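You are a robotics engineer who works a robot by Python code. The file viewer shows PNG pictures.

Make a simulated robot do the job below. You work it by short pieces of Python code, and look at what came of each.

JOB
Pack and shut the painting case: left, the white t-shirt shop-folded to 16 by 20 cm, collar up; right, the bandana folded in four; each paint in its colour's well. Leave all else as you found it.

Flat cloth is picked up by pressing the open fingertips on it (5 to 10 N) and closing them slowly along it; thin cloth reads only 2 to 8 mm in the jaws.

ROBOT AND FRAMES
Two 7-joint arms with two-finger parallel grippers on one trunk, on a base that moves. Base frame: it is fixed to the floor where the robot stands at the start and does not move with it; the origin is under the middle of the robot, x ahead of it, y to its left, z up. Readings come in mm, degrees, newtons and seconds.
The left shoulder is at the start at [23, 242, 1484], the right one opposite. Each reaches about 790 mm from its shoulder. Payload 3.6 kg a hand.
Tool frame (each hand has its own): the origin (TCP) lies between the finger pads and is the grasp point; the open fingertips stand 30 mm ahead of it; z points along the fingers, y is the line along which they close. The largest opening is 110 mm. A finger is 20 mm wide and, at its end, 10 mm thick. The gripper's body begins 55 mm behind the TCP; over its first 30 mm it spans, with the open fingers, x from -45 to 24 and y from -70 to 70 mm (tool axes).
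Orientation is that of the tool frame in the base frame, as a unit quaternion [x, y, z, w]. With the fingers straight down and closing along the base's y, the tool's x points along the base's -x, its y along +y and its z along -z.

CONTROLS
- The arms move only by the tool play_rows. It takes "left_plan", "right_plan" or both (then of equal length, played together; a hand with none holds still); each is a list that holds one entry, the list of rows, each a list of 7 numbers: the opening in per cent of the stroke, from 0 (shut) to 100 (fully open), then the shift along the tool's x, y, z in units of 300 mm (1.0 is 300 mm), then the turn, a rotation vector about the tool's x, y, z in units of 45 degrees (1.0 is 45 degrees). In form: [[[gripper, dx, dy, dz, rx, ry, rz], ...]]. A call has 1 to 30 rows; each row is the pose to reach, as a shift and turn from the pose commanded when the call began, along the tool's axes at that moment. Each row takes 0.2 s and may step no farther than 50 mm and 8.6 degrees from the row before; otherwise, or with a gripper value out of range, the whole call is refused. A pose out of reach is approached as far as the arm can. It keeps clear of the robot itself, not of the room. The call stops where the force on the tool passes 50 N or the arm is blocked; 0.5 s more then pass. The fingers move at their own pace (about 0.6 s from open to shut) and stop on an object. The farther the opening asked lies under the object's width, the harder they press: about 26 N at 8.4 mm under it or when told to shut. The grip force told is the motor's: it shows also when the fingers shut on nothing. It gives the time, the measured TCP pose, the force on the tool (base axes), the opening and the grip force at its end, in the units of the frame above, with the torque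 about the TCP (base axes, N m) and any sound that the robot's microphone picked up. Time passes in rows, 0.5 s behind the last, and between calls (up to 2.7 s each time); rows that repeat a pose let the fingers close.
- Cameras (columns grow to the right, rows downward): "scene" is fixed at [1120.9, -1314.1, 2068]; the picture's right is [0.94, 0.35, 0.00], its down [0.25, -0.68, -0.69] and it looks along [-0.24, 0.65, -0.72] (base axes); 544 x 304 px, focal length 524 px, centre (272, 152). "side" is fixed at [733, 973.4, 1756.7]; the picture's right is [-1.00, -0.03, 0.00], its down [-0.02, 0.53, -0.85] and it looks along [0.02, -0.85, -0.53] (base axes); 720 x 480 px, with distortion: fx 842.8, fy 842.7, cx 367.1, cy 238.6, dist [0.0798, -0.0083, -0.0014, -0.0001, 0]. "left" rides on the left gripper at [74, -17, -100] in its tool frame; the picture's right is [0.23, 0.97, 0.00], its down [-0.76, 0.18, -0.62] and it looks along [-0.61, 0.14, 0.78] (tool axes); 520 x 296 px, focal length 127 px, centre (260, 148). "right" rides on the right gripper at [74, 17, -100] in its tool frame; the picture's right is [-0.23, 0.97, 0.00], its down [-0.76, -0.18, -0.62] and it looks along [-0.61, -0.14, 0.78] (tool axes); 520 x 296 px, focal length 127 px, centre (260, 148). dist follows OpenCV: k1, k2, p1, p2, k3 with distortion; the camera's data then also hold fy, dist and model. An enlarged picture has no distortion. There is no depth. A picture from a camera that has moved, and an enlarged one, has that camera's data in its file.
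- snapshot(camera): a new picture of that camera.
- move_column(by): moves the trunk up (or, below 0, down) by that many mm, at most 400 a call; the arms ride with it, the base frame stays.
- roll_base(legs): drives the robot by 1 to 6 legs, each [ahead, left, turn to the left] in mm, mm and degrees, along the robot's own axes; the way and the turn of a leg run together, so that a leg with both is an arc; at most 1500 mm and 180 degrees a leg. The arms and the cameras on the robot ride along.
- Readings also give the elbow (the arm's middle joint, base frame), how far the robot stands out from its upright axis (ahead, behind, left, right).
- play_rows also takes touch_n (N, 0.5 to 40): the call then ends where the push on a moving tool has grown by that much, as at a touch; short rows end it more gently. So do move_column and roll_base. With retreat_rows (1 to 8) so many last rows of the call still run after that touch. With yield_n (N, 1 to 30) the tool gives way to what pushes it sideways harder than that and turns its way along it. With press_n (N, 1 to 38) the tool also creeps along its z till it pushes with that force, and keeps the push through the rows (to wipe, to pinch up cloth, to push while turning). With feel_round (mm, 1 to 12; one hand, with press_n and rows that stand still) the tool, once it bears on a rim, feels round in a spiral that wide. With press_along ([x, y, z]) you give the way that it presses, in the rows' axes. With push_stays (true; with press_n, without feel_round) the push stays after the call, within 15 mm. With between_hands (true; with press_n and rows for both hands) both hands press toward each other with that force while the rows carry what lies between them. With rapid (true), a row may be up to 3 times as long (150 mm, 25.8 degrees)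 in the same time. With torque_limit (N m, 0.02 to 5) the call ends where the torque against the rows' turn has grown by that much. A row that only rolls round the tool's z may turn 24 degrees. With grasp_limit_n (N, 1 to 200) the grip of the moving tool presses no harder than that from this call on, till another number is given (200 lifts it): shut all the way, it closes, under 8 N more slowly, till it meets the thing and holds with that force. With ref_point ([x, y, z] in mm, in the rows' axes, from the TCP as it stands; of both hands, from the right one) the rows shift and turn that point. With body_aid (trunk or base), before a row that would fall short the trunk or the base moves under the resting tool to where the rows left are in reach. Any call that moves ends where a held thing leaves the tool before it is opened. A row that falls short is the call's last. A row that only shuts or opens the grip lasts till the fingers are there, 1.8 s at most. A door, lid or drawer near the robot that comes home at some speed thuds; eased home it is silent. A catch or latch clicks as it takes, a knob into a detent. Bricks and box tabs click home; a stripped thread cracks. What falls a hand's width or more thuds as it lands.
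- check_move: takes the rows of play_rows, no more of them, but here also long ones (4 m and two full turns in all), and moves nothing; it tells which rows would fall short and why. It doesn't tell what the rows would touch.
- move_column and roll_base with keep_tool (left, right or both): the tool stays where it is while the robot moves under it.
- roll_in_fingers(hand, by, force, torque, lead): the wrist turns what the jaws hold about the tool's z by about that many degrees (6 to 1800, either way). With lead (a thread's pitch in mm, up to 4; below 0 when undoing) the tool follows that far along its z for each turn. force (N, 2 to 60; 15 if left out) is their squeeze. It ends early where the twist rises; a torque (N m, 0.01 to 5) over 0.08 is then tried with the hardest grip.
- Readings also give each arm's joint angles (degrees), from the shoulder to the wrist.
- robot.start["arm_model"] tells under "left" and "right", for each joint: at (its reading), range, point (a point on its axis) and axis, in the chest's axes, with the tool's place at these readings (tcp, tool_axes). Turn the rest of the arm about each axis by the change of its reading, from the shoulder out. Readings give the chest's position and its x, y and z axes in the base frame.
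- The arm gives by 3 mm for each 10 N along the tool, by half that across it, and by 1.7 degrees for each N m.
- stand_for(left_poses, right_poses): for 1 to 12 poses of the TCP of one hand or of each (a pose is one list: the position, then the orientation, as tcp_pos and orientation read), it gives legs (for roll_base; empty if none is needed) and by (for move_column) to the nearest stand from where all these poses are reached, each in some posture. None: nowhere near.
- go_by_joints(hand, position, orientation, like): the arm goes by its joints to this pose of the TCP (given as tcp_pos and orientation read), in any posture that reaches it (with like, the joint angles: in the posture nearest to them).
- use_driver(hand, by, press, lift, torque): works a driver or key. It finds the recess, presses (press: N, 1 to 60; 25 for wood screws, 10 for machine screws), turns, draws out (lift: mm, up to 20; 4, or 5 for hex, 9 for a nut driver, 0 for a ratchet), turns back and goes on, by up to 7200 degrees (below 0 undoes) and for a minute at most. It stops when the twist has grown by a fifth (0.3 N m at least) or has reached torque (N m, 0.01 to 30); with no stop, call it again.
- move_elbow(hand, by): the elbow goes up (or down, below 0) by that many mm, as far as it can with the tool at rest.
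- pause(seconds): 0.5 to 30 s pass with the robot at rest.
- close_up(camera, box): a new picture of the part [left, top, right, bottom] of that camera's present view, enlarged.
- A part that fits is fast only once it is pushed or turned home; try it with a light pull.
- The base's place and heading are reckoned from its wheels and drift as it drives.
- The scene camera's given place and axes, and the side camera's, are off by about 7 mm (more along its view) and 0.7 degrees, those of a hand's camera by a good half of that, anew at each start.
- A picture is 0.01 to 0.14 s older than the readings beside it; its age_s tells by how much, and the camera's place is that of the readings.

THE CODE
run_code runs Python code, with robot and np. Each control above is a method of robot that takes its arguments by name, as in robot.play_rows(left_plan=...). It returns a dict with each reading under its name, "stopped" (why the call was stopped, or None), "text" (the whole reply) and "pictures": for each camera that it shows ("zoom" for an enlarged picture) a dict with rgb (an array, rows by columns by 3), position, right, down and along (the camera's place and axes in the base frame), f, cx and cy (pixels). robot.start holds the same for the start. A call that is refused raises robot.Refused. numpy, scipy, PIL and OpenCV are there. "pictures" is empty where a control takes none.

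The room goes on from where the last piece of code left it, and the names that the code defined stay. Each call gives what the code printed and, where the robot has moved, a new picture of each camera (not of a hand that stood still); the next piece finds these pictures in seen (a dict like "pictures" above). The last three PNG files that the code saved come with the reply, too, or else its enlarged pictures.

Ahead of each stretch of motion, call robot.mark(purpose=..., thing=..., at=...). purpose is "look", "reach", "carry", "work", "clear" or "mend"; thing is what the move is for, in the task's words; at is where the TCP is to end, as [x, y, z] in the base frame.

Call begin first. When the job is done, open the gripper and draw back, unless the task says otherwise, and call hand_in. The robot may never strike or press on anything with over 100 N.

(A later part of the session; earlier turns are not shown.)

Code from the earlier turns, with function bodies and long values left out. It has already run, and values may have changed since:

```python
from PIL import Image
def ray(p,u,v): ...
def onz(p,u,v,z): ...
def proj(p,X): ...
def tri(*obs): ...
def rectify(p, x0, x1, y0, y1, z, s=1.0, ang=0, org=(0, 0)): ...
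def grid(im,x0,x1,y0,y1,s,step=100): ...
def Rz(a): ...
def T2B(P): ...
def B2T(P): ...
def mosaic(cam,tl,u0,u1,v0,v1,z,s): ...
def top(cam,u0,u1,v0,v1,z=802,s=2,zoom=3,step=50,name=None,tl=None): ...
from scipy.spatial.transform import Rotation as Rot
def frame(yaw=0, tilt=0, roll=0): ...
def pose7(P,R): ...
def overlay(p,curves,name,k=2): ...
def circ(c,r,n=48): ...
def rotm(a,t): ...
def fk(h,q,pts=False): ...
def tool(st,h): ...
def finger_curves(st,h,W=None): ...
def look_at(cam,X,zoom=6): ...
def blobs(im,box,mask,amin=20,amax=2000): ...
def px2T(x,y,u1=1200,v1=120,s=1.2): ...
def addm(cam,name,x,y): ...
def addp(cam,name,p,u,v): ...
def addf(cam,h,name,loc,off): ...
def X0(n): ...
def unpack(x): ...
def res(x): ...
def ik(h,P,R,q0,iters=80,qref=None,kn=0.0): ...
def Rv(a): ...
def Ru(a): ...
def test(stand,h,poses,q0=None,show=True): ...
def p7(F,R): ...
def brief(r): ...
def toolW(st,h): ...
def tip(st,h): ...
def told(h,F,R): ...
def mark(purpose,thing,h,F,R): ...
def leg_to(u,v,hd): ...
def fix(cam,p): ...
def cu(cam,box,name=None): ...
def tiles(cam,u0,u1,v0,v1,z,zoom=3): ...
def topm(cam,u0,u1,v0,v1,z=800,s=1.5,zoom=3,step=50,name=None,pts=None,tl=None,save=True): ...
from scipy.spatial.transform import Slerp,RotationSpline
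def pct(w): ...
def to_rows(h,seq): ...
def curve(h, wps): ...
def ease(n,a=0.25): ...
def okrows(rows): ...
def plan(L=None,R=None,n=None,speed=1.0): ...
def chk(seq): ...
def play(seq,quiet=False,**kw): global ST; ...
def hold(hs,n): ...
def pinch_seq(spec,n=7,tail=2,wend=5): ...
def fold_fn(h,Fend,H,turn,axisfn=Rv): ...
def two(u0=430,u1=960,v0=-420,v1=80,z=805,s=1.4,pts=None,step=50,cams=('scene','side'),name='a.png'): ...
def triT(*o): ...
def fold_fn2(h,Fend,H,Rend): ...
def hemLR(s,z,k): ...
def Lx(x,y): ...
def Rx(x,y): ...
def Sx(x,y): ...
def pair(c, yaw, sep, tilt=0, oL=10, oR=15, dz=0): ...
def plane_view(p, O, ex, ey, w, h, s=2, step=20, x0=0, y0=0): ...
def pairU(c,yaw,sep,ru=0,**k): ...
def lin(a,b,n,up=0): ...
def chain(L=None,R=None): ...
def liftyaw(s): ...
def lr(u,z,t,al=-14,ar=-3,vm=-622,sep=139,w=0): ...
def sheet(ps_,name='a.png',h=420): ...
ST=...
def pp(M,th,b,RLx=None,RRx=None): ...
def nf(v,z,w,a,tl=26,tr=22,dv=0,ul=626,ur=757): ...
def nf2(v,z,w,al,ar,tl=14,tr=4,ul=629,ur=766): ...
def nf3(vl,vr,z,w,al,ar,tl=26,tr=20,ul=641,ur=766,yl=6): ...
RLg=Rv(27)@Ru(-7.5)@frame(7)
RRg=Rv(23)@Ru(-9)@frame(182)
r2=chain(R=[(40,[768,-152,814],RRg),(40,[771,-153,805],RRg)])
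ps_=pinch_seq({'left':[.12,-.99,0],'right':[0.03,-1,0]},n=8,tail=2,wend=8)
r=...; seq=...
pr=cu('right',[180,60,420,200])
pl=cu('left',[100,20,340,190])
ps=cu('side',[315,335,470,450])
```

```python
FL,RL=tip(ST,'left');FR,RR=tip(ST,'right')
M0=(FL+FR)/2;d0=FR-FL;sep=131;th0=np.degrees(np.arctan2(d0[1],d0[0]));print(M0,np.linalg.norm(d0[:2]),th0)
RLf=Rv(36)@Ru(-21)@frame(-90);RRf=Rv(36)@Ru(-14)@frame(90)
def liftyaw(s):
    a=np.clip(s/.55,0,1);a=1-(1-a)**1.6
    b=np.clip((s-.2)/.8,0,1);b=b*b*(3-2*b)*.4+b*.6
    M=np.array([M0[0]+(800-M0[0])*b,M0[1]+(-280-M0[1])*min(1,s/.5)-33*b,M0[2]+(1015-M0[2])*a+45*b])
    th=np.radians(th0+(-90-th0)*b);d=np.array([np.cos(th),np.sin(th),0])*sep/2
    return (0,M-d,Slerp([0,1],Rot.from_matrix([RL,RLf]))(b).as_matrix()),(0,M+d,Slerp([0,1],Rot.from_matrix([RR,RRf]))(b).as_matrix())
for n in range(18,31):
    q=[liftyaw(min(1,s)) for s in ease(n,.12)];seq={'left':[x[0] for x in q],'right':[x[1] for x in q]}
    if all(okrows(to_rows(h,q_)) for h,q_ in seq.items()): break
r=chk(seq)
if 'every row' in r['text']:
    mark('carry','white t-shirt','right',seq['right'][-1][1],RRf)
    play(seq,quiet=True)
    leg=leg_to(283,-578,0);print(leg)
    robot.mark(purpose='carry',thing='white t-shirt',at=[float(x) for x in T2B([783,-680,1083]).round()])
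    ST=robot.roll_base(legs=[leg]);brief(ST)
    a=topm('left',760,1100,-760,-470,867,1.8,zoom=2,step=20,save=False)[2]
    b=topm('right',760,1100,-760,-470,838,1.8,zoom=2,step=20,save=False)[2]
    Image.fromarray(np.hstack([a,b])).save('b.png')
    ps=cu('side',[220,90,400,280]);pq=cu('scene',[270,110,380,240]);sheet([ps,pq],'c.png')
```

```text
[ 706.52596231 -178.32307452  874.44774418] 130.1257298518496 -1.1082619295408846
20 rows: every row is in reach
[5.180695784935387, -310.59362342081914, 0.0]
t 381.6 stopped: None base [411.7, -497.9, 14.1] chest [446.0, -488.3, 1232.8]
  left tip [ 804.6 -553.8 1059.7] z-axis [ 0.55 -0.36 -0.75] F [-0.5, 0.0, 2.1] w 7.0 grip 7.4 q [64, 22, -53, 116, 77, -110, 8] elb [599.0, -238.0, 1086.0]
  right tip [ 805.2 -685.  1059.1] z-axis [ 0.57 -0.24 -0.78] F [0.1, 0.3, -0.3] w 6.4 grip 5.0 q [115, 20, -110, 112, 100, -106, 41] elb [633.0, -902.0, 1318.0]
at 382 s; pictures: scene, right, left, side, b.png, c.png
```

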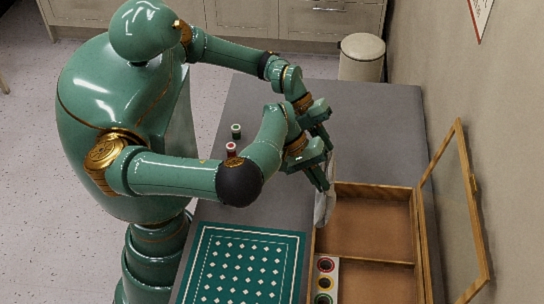

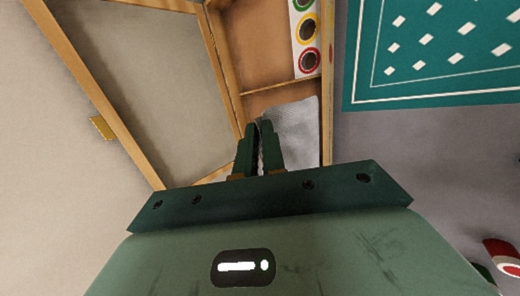

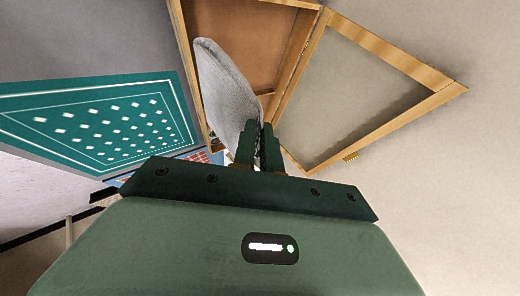

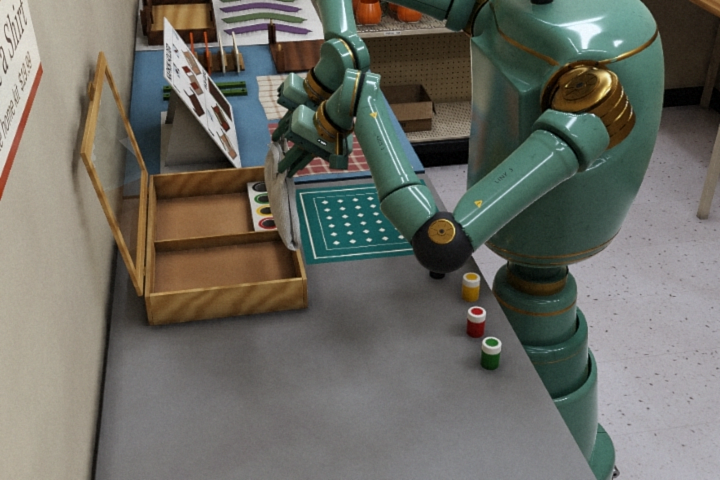

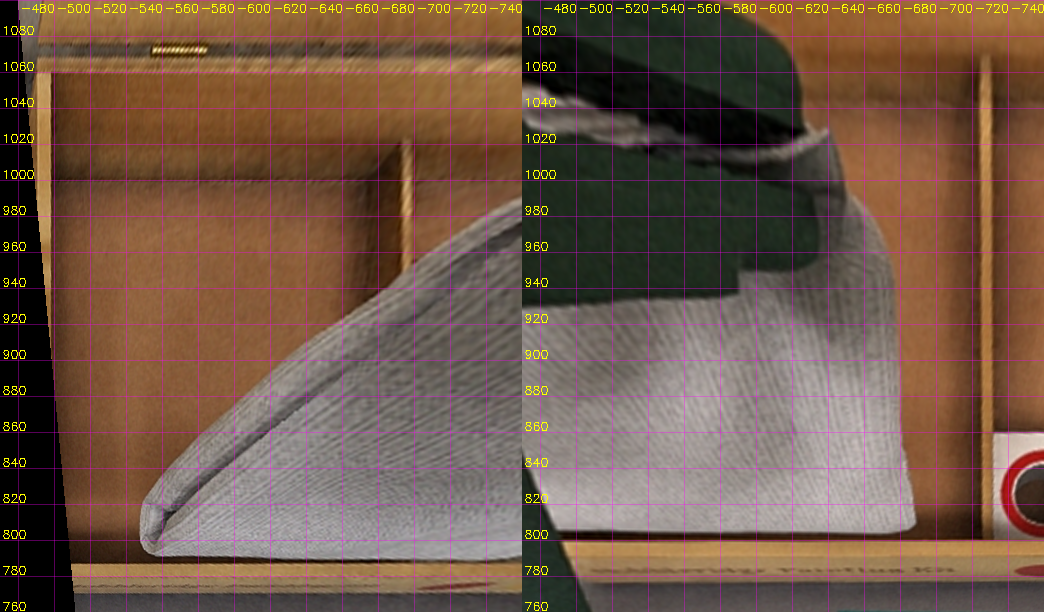

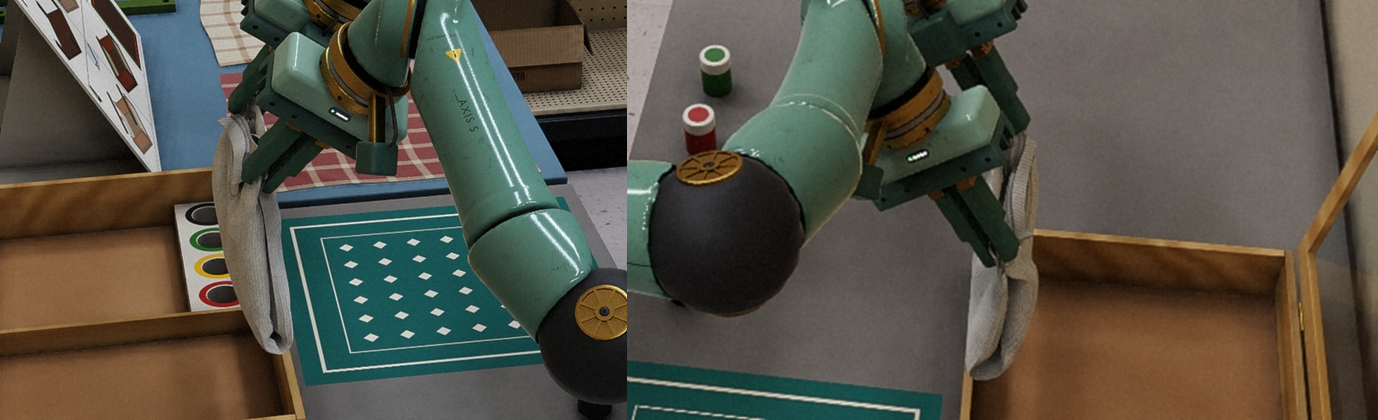

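```python
pl=cu('left',[0,0,520,296]);pr=cu('right',[0,0,520,296])
k=ps['rgb'].shape[0]/420;print(ps['rgb'].shape,pq['rgb'].shape)
print(triT((fix('side',ps),279*k,354*k),(fix('left',pl),199,38)))
k=pq['rgb'].shape[0]/420;x0=int(ps['rgb'].shape[1]*420/ps['rgb'].shape[0])
print(triT((fix('scene',pq),(983-x0)*k,378*k),(fix('right',pr),317,96)))
def lr(u,z,t,al=-21,ar=-14,vm=-617,sep=131,w=0):
    return (w,np.array([u,vm+sep/2,z],float),Rv(t)@Ru(al)@frame(-90)),(w,np.array([u,vm-sep/2,z],float),Rv(t)@Ru(ar)@frame(90))
way=[lr(900,1056,42),lr(1003,1022,48),lr(1046,982,49),lr(1026,954,46),lr(985,928,38),lr(943,892,28),lr(907,857,18),lr(886,838,11),lr(880,829,10)]
seq=plan(L=[w[0] for w in way],R=[w[1] for w in way],n=23)
r=chk(seq)
```

```text
(482, 720, 3) (304, 544, 3)
(array([ 798.2, -535.5,  904.9]), [4.5, 4.5])
(array([ 797.8, -689.6,  889.9]), [4.4, 4.4])
23 rows: every row is in reach
at 382 s; pictures: scene, side, 1091_zoom.png, 1092_zoom.png
```

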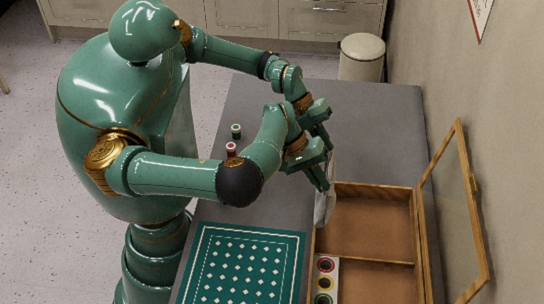

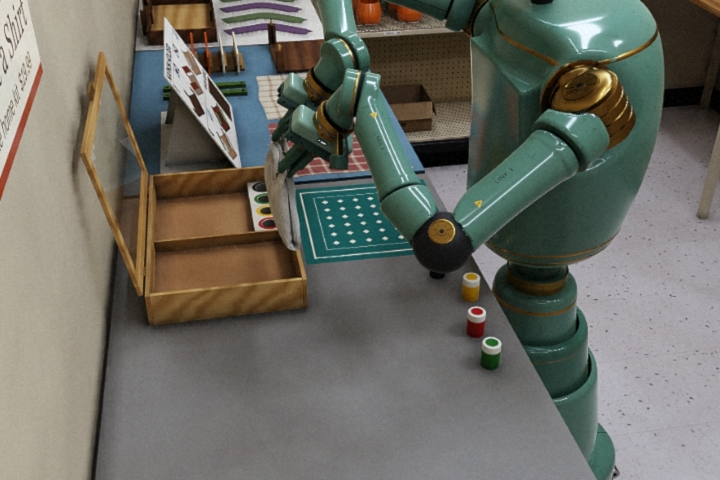

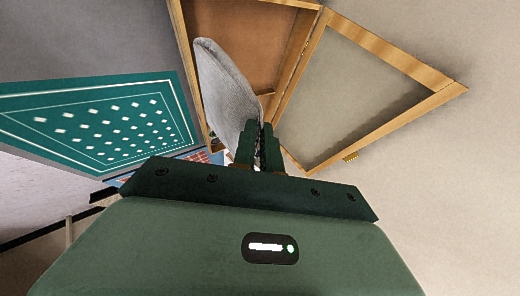

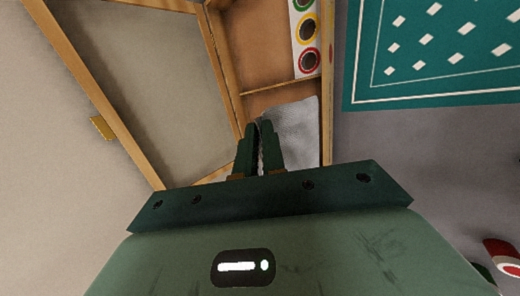

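```python
way=[lr(900,1058,42,vm=-619),lr(1003,1030,48,vm=-619),lr(1046,992,49,vm=-619),lr(1026,964,46,vm=-619),lr(985,937,38,vm=-619),lr(941,899,28,vm=-619),lr(903,860,18,vm=-619),lr(882,839,11,vm=-619),lr(876,829,10,vm=-619)]
seq=plan(L=[w[0] for w in way],R=[w[1] for w in way],n=23)
r=chk(seq)
if 'every row' in r['text']:
    mark('carry','white t-shirt','right',way[-1][1][1],way[-1][1][2])
    play(seq)
    ps=cu('side',[160,205,310,305]);pq=cu('scene',[310,180,420,270]);sheet([ps,pq],'c.png',480)
    Image.fromarray(topm('scene',790,1070,-740,-490,818,2.0,zoom=5,step=20,save=False)[2]).save('a.png')
```

```text
23 rows: every row is in reach
t 387.1 stopped: None base [411.7, -498.0, 14.1] chest [446.7, -489.3, 1232.9]
  left tip [ 876.  -554.7  829. ] z-axis [ 0.16 -0.36 -0.92] F [0.1, -0.4, 2.1] w 7.3 grip 7.8 q [58, 7, -53, 58, 78, -85, -32] elb [595.0, -319.0, 1049.0]
  right tip [ 876.5 -685.9  829.1] z-axis [ 0.17 -0.24 -0.96] F [0.4, 0.4, 0.9] w 6.2 grip 4.9 q [82, 5, -105, 54, 97, -89, -6] elb [645.0, -818.0, 1148.0]
  >> left joints allow a turn about the tool's z of: [140.0, -210.0] | right joints allow a turn about the tool's z of: [180.0, -160.0]
at 388 s; pictures: scene, right, left, side, c.png, a.png
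```

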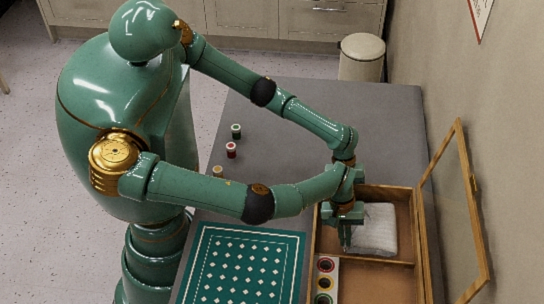

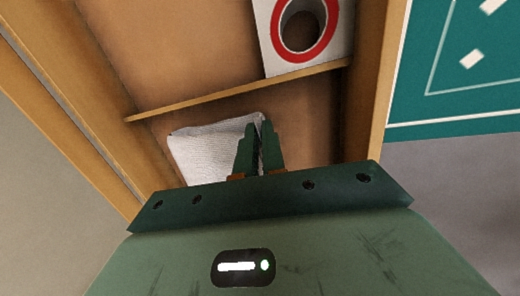

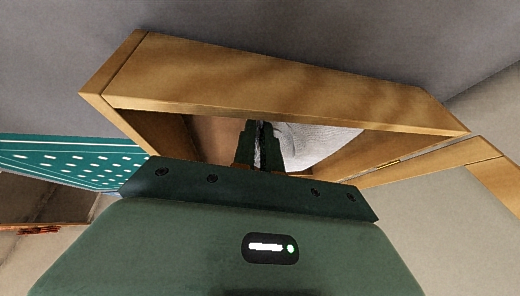

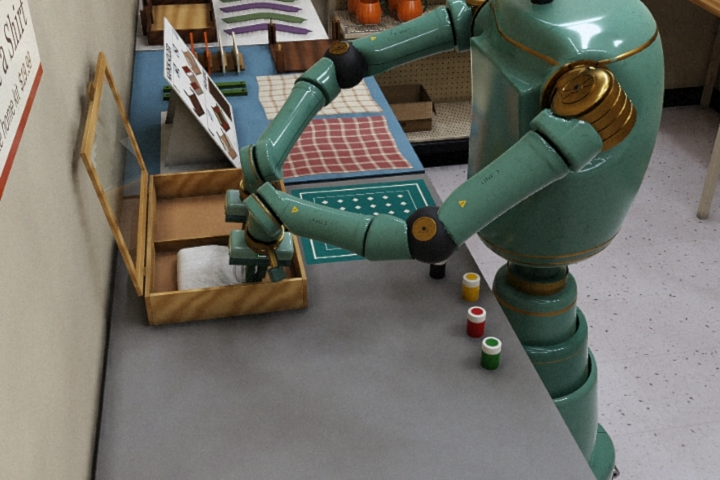

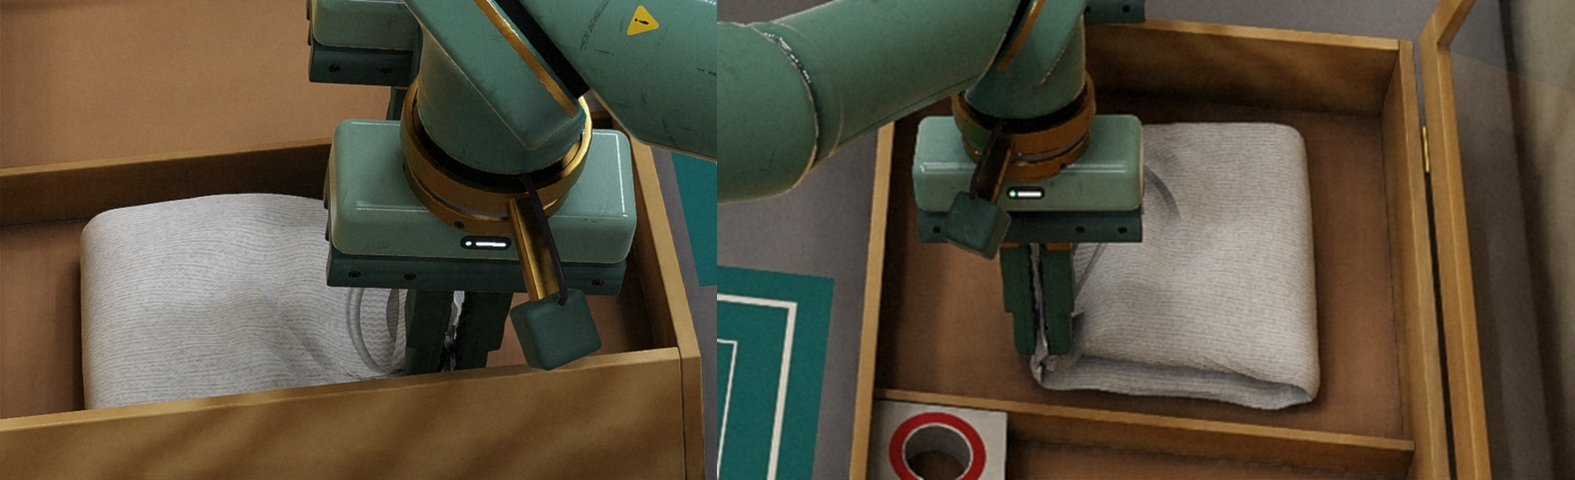

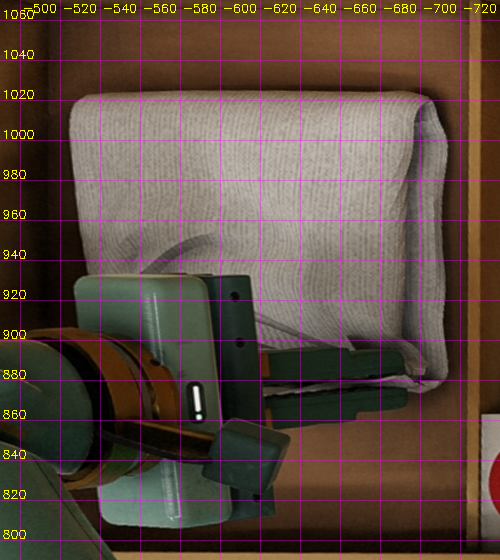

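```python
V=-620
rows=[lr(872,826,9,vm=V,w=14),lr(863,826,8,vm=V,w=26),lr(852,829,6,-20,-12,vm=V,w=26),lr(842,833,5,-18,-10,vm=V,w=24),lr(836,841,4,-17,-8,vm=V,w=22),lr(836,862,6,-16,-6,vm=V,w=22),lr(833,893,10,-15,-3,vm=V,sep=142,w=24),lr(826,924,14,-15,1,vm=V,sep=160,w=26),lr(820,945,17,-15,4,vm=V,sep=178,w=26),lr(818,952,18,-15,5,vm=V,sep=184,w=26)]
seq={'left':[r_[0] for r_ in rows],'right':[r_[1] for r_ in rows]}
r=chk(seq)
if 'every row' in r['text']:
    mark('clear','white t-shirt','right',rows[-1][1][1],rows[-1][1][2])
    play(seq)
    ims=[topm(c,790,1070,-740,-490,818,2.0,zoom=z_,step=20,save=False)[2] for c,z_ in(('left',4),('right',4),('scene',5))]
    Image.fromarray(np.hstack(ims)).save('a.png')
    ps=cu('side',[160,205,310,305]);pq=cu('scene',[310,180,420,270]);sheet([ps,pq],'c.png',480)
    pl=cu('left',[222,66,322,136]);pr=cu('right',[200,80,300,160]);sheet([pl,pr],'b.png')
```

```text
10 rows: every row is in reach
t 392.8 stopped: None base [411.7, -498.0, 14.1] chest [446.8, -489.3, 1232.8]
  left tip [ 817.8 -526.9  951.5] z-axis [ 0.3  -0.26 -0.92] F [-0.1, 0.1, 1.2] w 26.2 grip 0.1 q [60, 21, -56, 99, 84, -108, 1] elb [590.0, -244.0, 1067.0]
  right tip [ 818.  -711.9  952.7] z-axis [ 0.31  0.09 -0.95] F [0.4, -0.5, 0.0] w 26.2 grip 0.1 q [92, 36, -96, 103, 93, -84, 5] elb [613.0, -978.0, 1207.0]
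  >> left joints allow a turn about the tool's z of: [170.0, -170.0] | right joints allow a turn about the tool's z of: [160.0, -170.0]
at 393 s; pictures: scene, right, left, side, a.png, c.png, b.png
```

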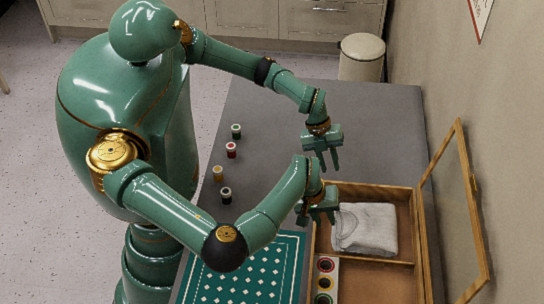

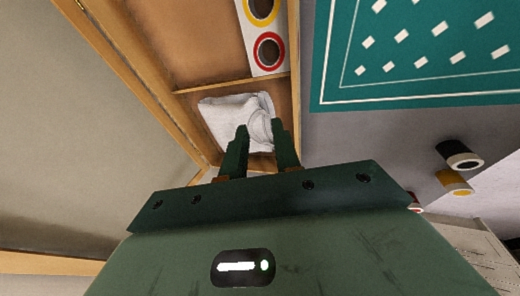

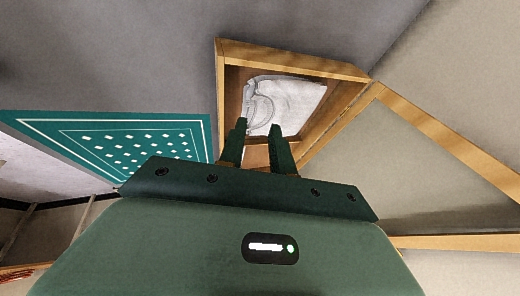

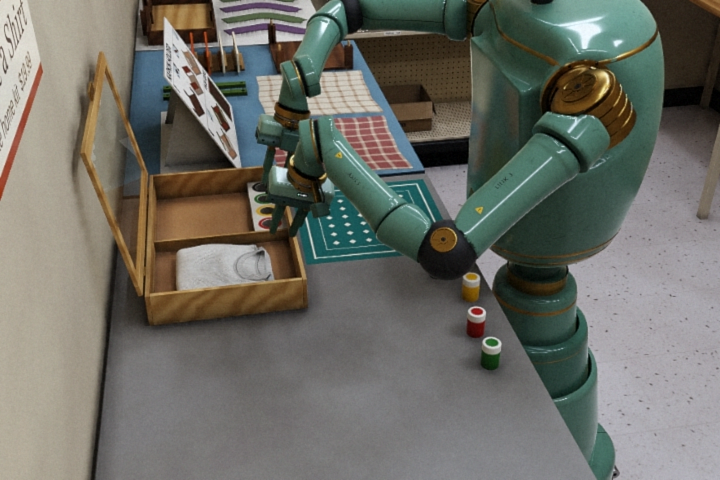

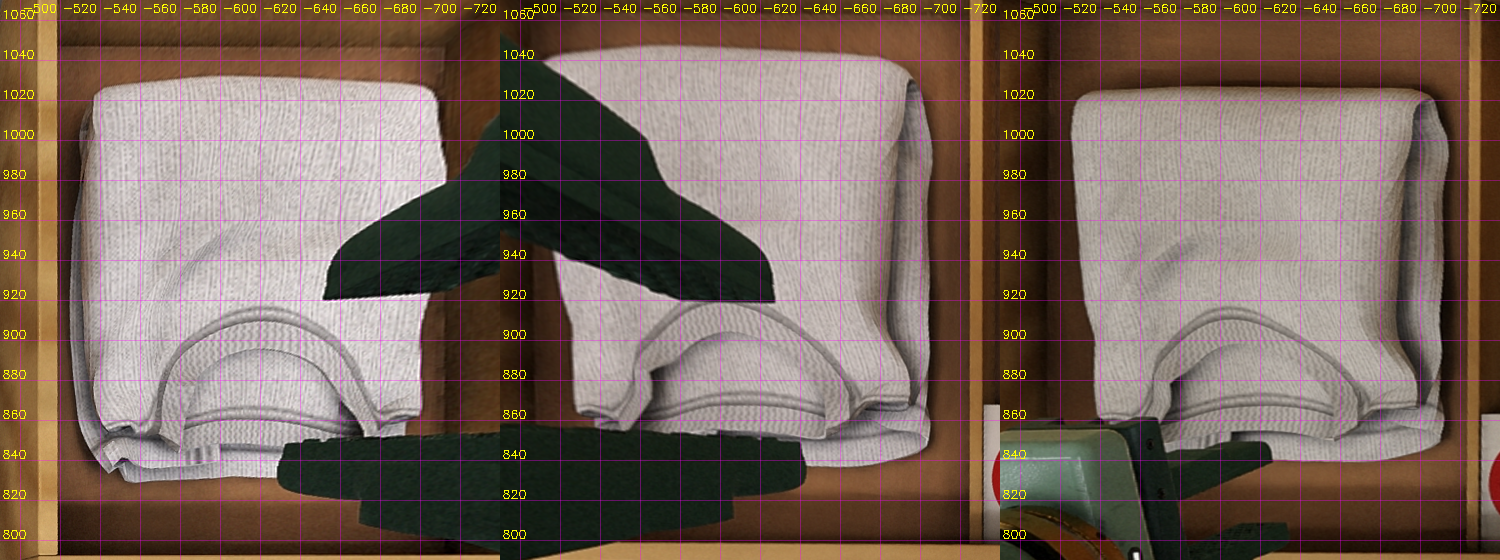

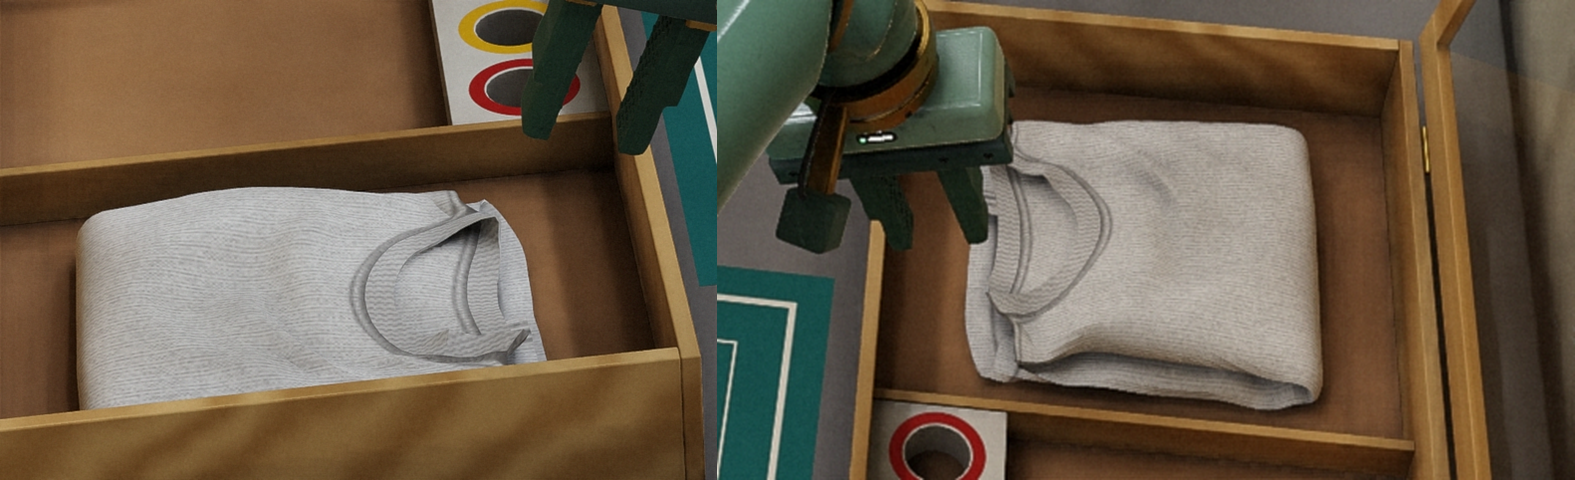

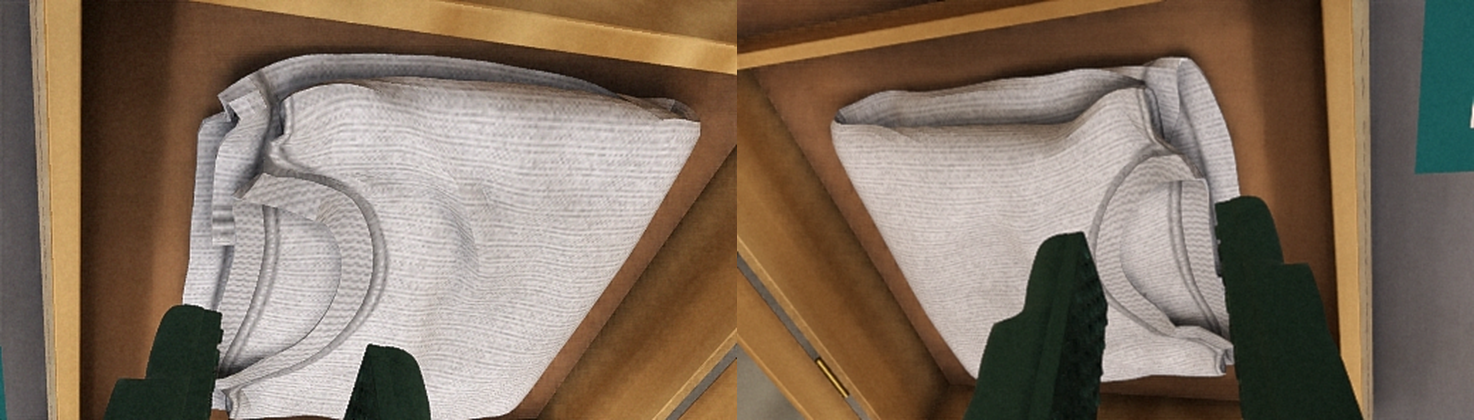

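```python
leg=leg_to(212,-800,0);print(leg)
robot.mark(purpose='reach',thing='bandana',at=[float(x) for x in T2B([738,-935,981]).round()])
ST=robot.roll_base(legs=[leg]);brief(ST)
ims=[topm(c,400,820,-1020,-580,800,1.6,zoom=z_,step=20,save=False)[2] for c,z_ in(('left',2),('right',2))]
Image.fromarray(np.hstack(ims)).save('a.png')
Image.fromarray(topm('side',400,820,-1020,-580,800,1.6,zoom=4,step=20,save=False)[2]).save('b.png')
```

```text
[-77.14959378272597, -222.61408075873416, -0.7999999999999989]
t 395.0 stopped: None base [382.2, -727.0, 13.0] chest [422.8, -721.6, 1232.8]
  left tip [ 741.7 -754.1  951.7] z-axis [ 0.3  -0.26 -0.92] F [-0.2, 0.1, 1.3] w 26.2 grip 0.1 q [60, 21, -56, 99, 84, -108, 1] elb [517.0, -470.0, 1067.0]
  right tip [ 739.3 -938.2  951.9] z-axis [ 0.31  0.08 -0.95] F [0.3, -0.5, -0.3] w 26.2 grip 0.1 q [92, 36, -96, 103, 93, -84, 5] elb [532.0, -1203.0, 1207.0]
at 395 s; pictures: scene, right, left, side, a.png, b.png
```

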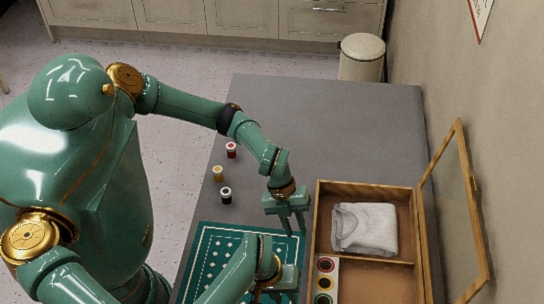

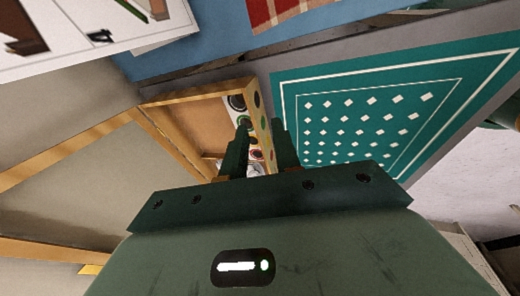

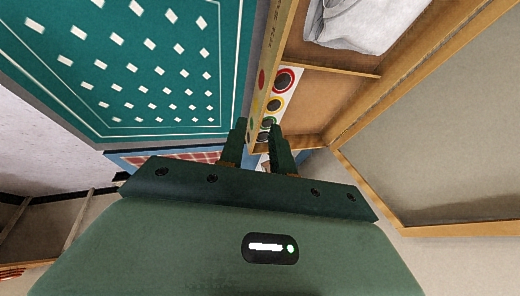

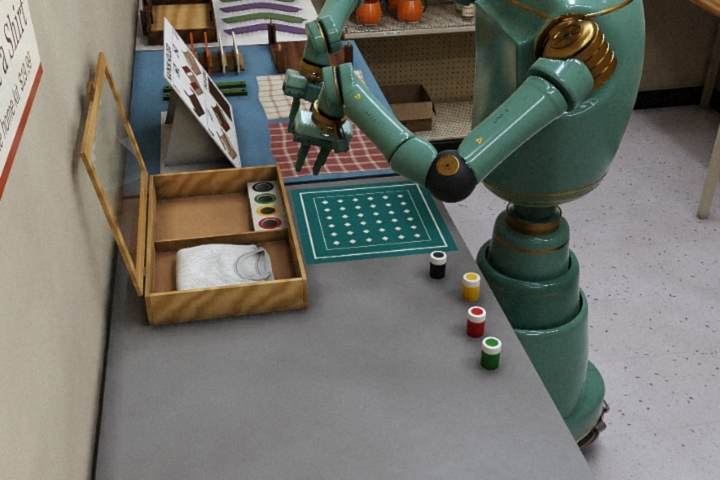

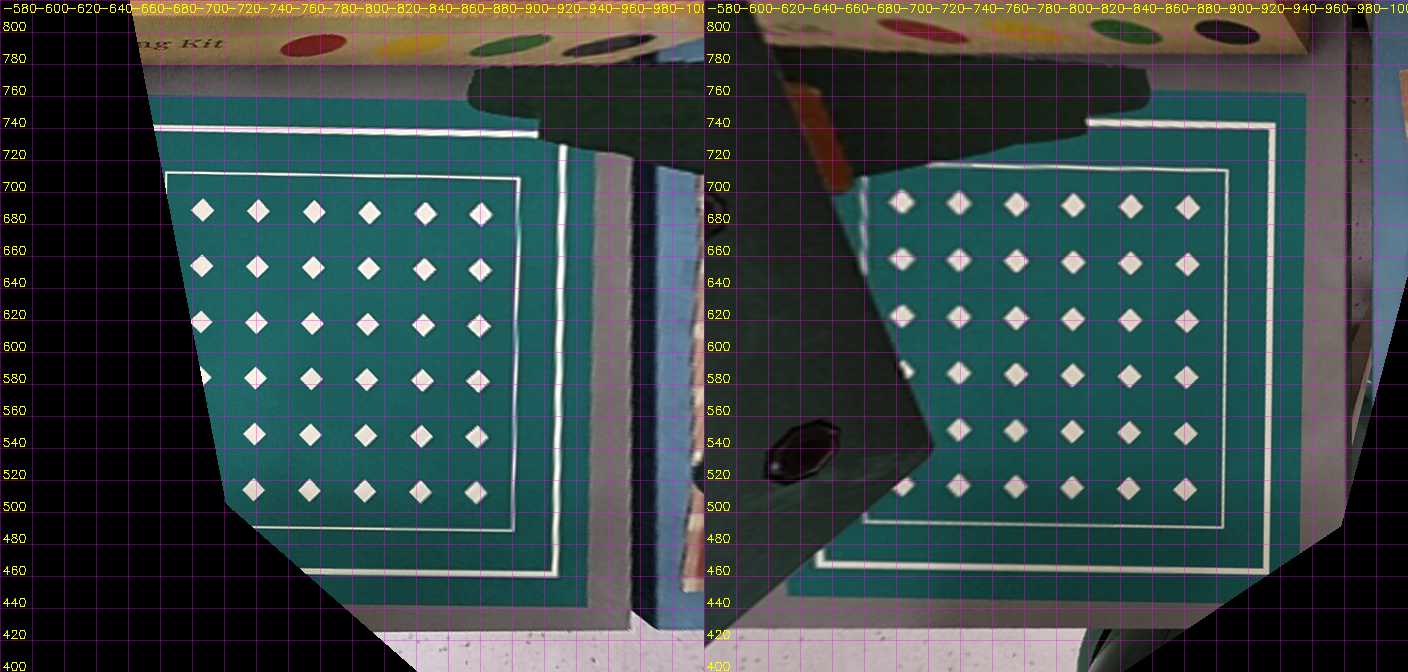

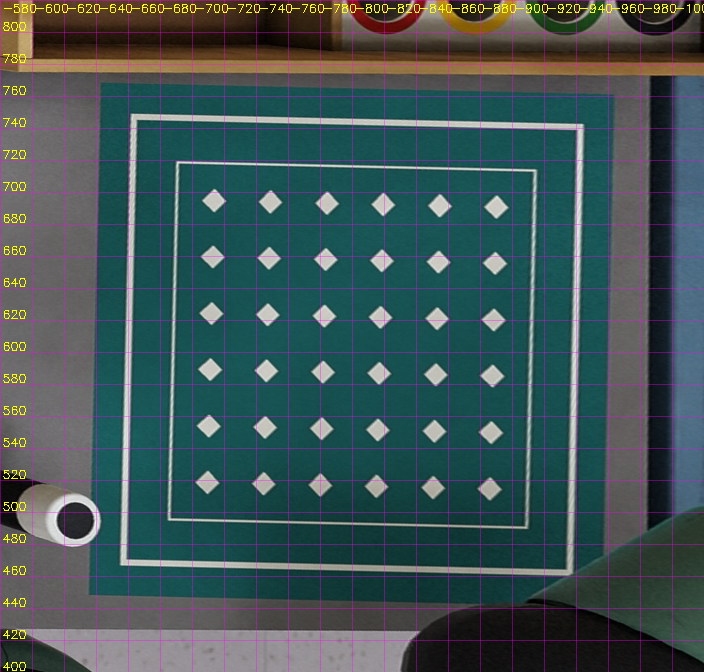

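```python
RLa=Ru(-7)@frame(-91);RRa=Ru(7)@frame(89)
seq=plan(L=[(22,[600,-690,915],Rv(8)@Ru(-11)@frame(-90)),(22,[462,-646,846],RLa)],R=[(22,[600,-938,915],Rv(8)@Ru(6)@frame(90)),(22,[457,-937,846],RRa)])
r=chk(seq)
r2=chain(L=[(22,[462,-646,846],RLa),(22,[462,-646,800],RLa),(0,[600,-648,920],RLa),(0,[745,-650,812],RLa)],R=[(22,[457,-937,846],RRa),(22,[457,-937,800],RRa),(0,[600,-939,920],RRa),(0,[740,-941,812],RRa)])
if 'every row' in r['text']:
    mark('reach','bandana','right',[457,-937,846],RRa)
    play(seq)
    a=topm('left',410,530,-700,-580,800,4,zoom=3,step=20,save=False,pts=[tip(ST,'left')[0]])[2]
    b=topm('right',410,530,-1000,-880,800,4,zoom=3,step=20,save=False,pts=[tip(ST,'right')[0]])[2]
    Image.fromarray(np.hstack([a,b])).save('a.png')
```

```text
8 rows: every row is in reach
4 rows: every row is in reach
t 397.1 stopped: None base [382.2, -727.1, 13.0] chest [422.5, -722.1, 1232.5]
  left tip [ 460.8 -646.5  846.8] z-axis [-0.   -0.12 -0.99] F [-0.1, 0.1, 0.4] w 23.1 grip 0.0 q [37, 49, -70, 140, 84, -113, 27] elb [390.0, -341.0, 1043.0]
  right tip [ 456.5 -937.2  845.9] z-axis [ 0.    0.12 -0.99] F [0.6, -0.3, 0.0] w 23.1 grip 0.0 q [76, 44, -111, 140, 77, -87, 39] elb [488.0, -1237.0, 1134.0]
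  >> left joints allow a turn about the tool's z of: [200.0, -140.0] | right joints allow a turn about the tool's z of: [130.0, -220.0]
at 397 s; pictures: scene, right, left, side, a.png
```

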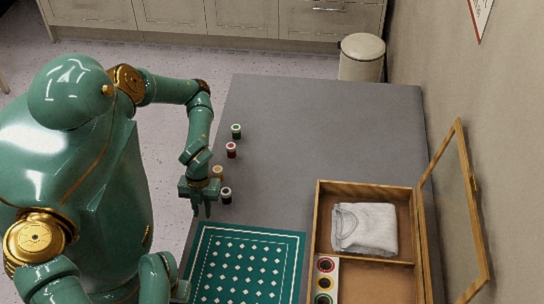

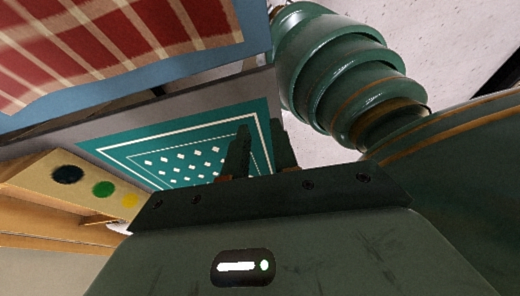

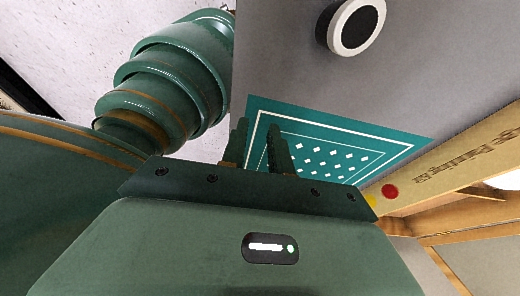

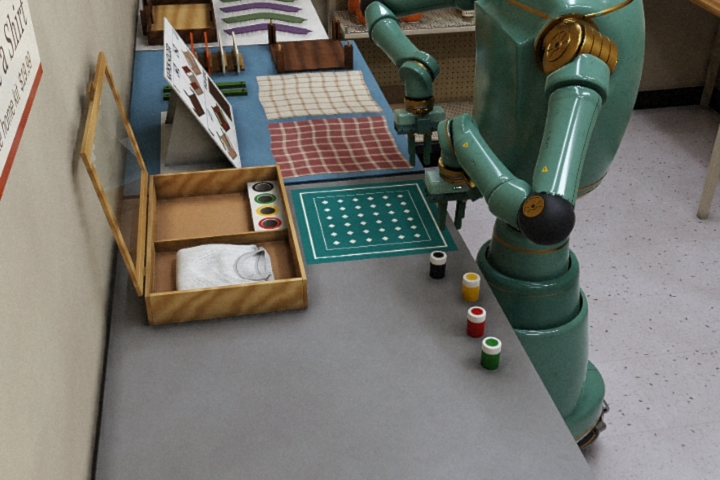

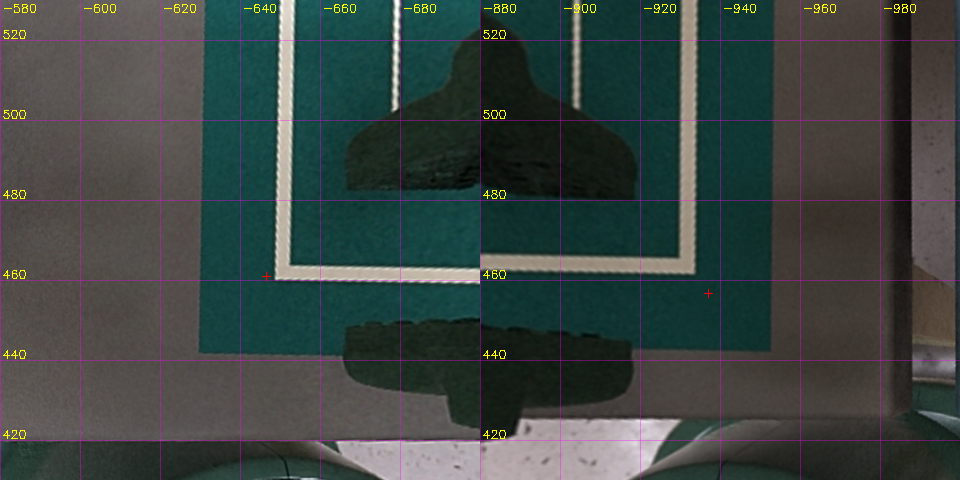

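```python
RLa=Ru(-5)@frame(-91);RRa=Ru(5)@frame(89)
seq=plan(L=[(23,[459,-643,807],RLa)],R=[(23,[459.5,-939.5,807],RRa)],n=4)
r=chk(seq)
if 'every row' in r['text']:
    mark('reach','bandana','right',[459.5,-939.5,800],RRa)
    play(seq,quiet=True)
    play(hold(['left','right'],5),press_n=7)
    mark('work','bandana','right',[469,-939.5,800],RRa)
    play(pinch_seq({'left':[1,0,0],'right':[1,0,0]},n=5,tail=1,wend=3),press_n=7)
    pr=cu('right',[200,75,330,165]);pl=cu('left',[195,75,325,165]);sheet([pl,pr],'a.png')
```

```text
4 rows: every row is in reach
t 399.7 stopped: None base [382.2, -727.1, 13.0] chest [421.7, -722.6, 1233.0]
  left tip [ 459.8 -643.3  800.3] z-axis [ 0.   -0.09 -1.  ] F [-0.1, 0.0, 8.5] w 23.1 grip 0.0 q [30, 48, -70, 134, 74, -108, 20] elb [370.0, -347.0, 1024.0]
  right tip [ 458.8 -939.3  799.7] z-axis [ 0.01  0.09 -1.  ] F [-0.4, -1.4, 7.2] w 23.1 grip 0.0 q [70, 41, -113, 132, 70, -85, 36] elb [483.0, -1228.0, 1108.0]
  >> left joints allow a turn about the tool's z of: [200.0, -190.0] | right joints allow a turn about the tool's z of: [140.0, -220.0]
t 405.9 stopped: None base [382.2, -727.1, 13.0] chest [421.4, -722.6, 1232.9]
  left tip [ 468.6 -643.7  800.3] z-axis [ 0.   -0.09 -1.  ] F [-1.0, -0.8, 6.9] w 0.9 grip 1.2 q [32, 47, -70, 132, 75, -108, 19] elb [375.0, -350.0, 1025.0]
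  right tip [ 468.  -939.   799.6] z-axis [ 0.    0.09 -1.  ] F [-1.5, -0.8, 6.9] w 1.3 grip 0.0 q [70, 41, -112, 131, 72, -85, 35] elb [486.0, -1227.0, 1111.0]
  >> left joints allow a turn about the tool's z of: [200.0, -190.0] | right joints allow a turn about the tool's z of: [140.0, -220.0]
at 406 s; pictures: scene, right, left, side, a.png
```

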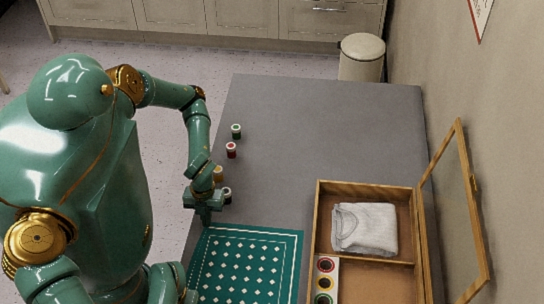

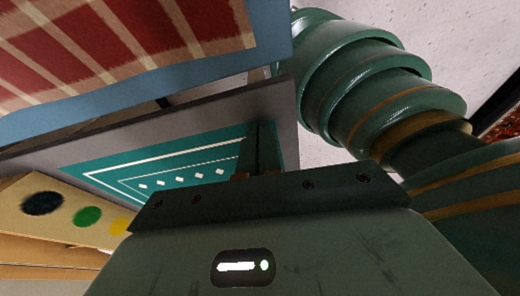

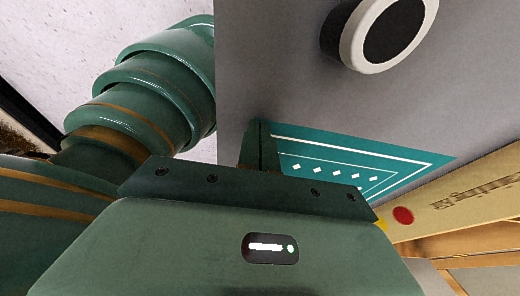

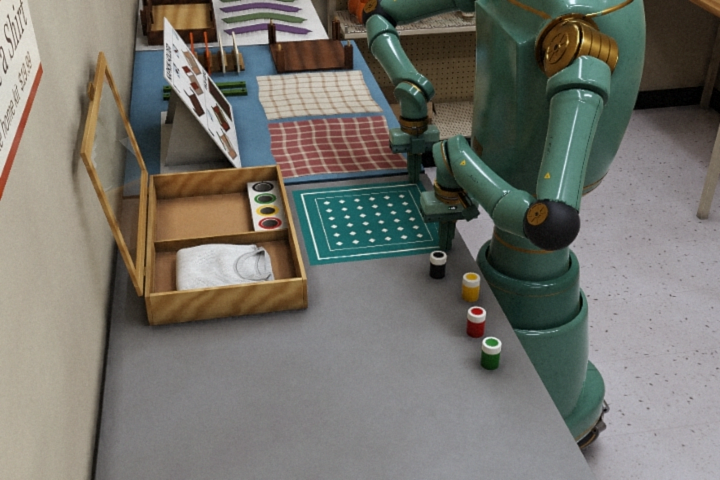

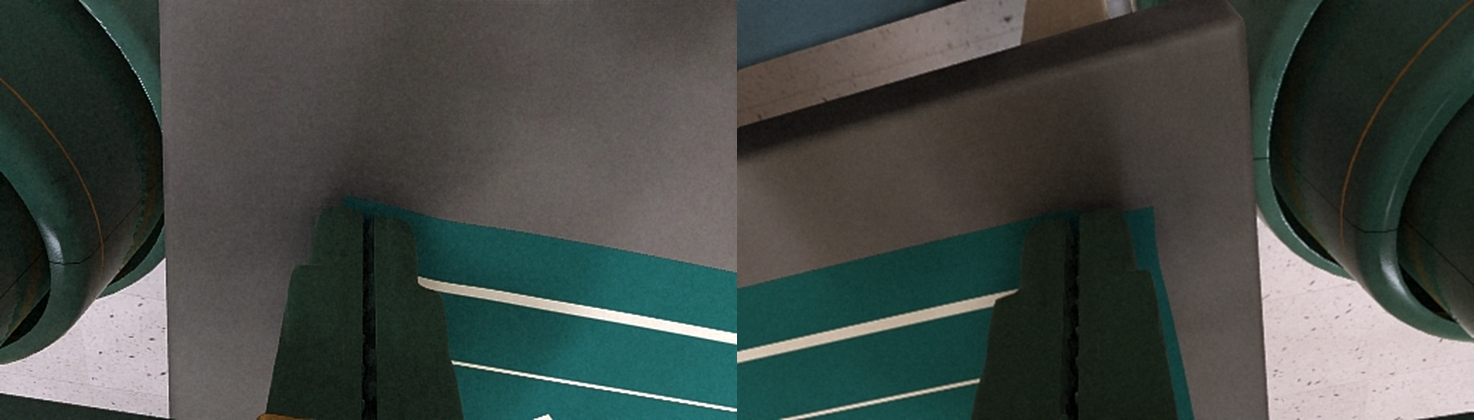

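```python
FL,RL=tip(ST,'left');FR,RR=tip(ST,'right')
seq=plan(L=[(0,FL+[3,0,24],RL)],R=[(0,FR+[3,0,24],RR)],n=4)
mark('work','bandana','right',FR+[3,0,24],RR)
play(seq)
pr=cu('right',[180,65,340,175]);pl=cu('left',[185,65,345,175]);sheet([pl,pr],'a.png')
Image.fromarray(topm('side',400,820,-1020,-580,800,1.6,zoom=4,step=20,save=False)[2]).save('b.png')
```

```text
t 407.1 stopped: None base [382.2, -727.1, 13.0] chest [422.2, -722.3, 1232.8]
  left tip [ 473.  -643.2  822.4] z-axis [ 0.   -0.09 -1.  ] F [0.1, 0.0, 0.2] w 0.2 grip 0.0 q [35, 48, -69, 135, 80, -112, 23] elb [386.0, -347.0, 1033.0]
  right tip [ 471.8 -939.1  821.5] z-axis [ 0.    0.08 -1.  ] F [0.3, -0.6, -0.2] w 0.0 grip 20.3 q [74, 41, -111, 134, 76, -86, 36] elb [490.0, -1229.0, 1124.0]
  >> left joints allow a turn about the tool's z of: [200.0, -150.0] | right joints allow a turn about the tool's z of: [140.0, -220.0]
at 407 s; pictures: scene, right, left, side, a.png, b.png
```

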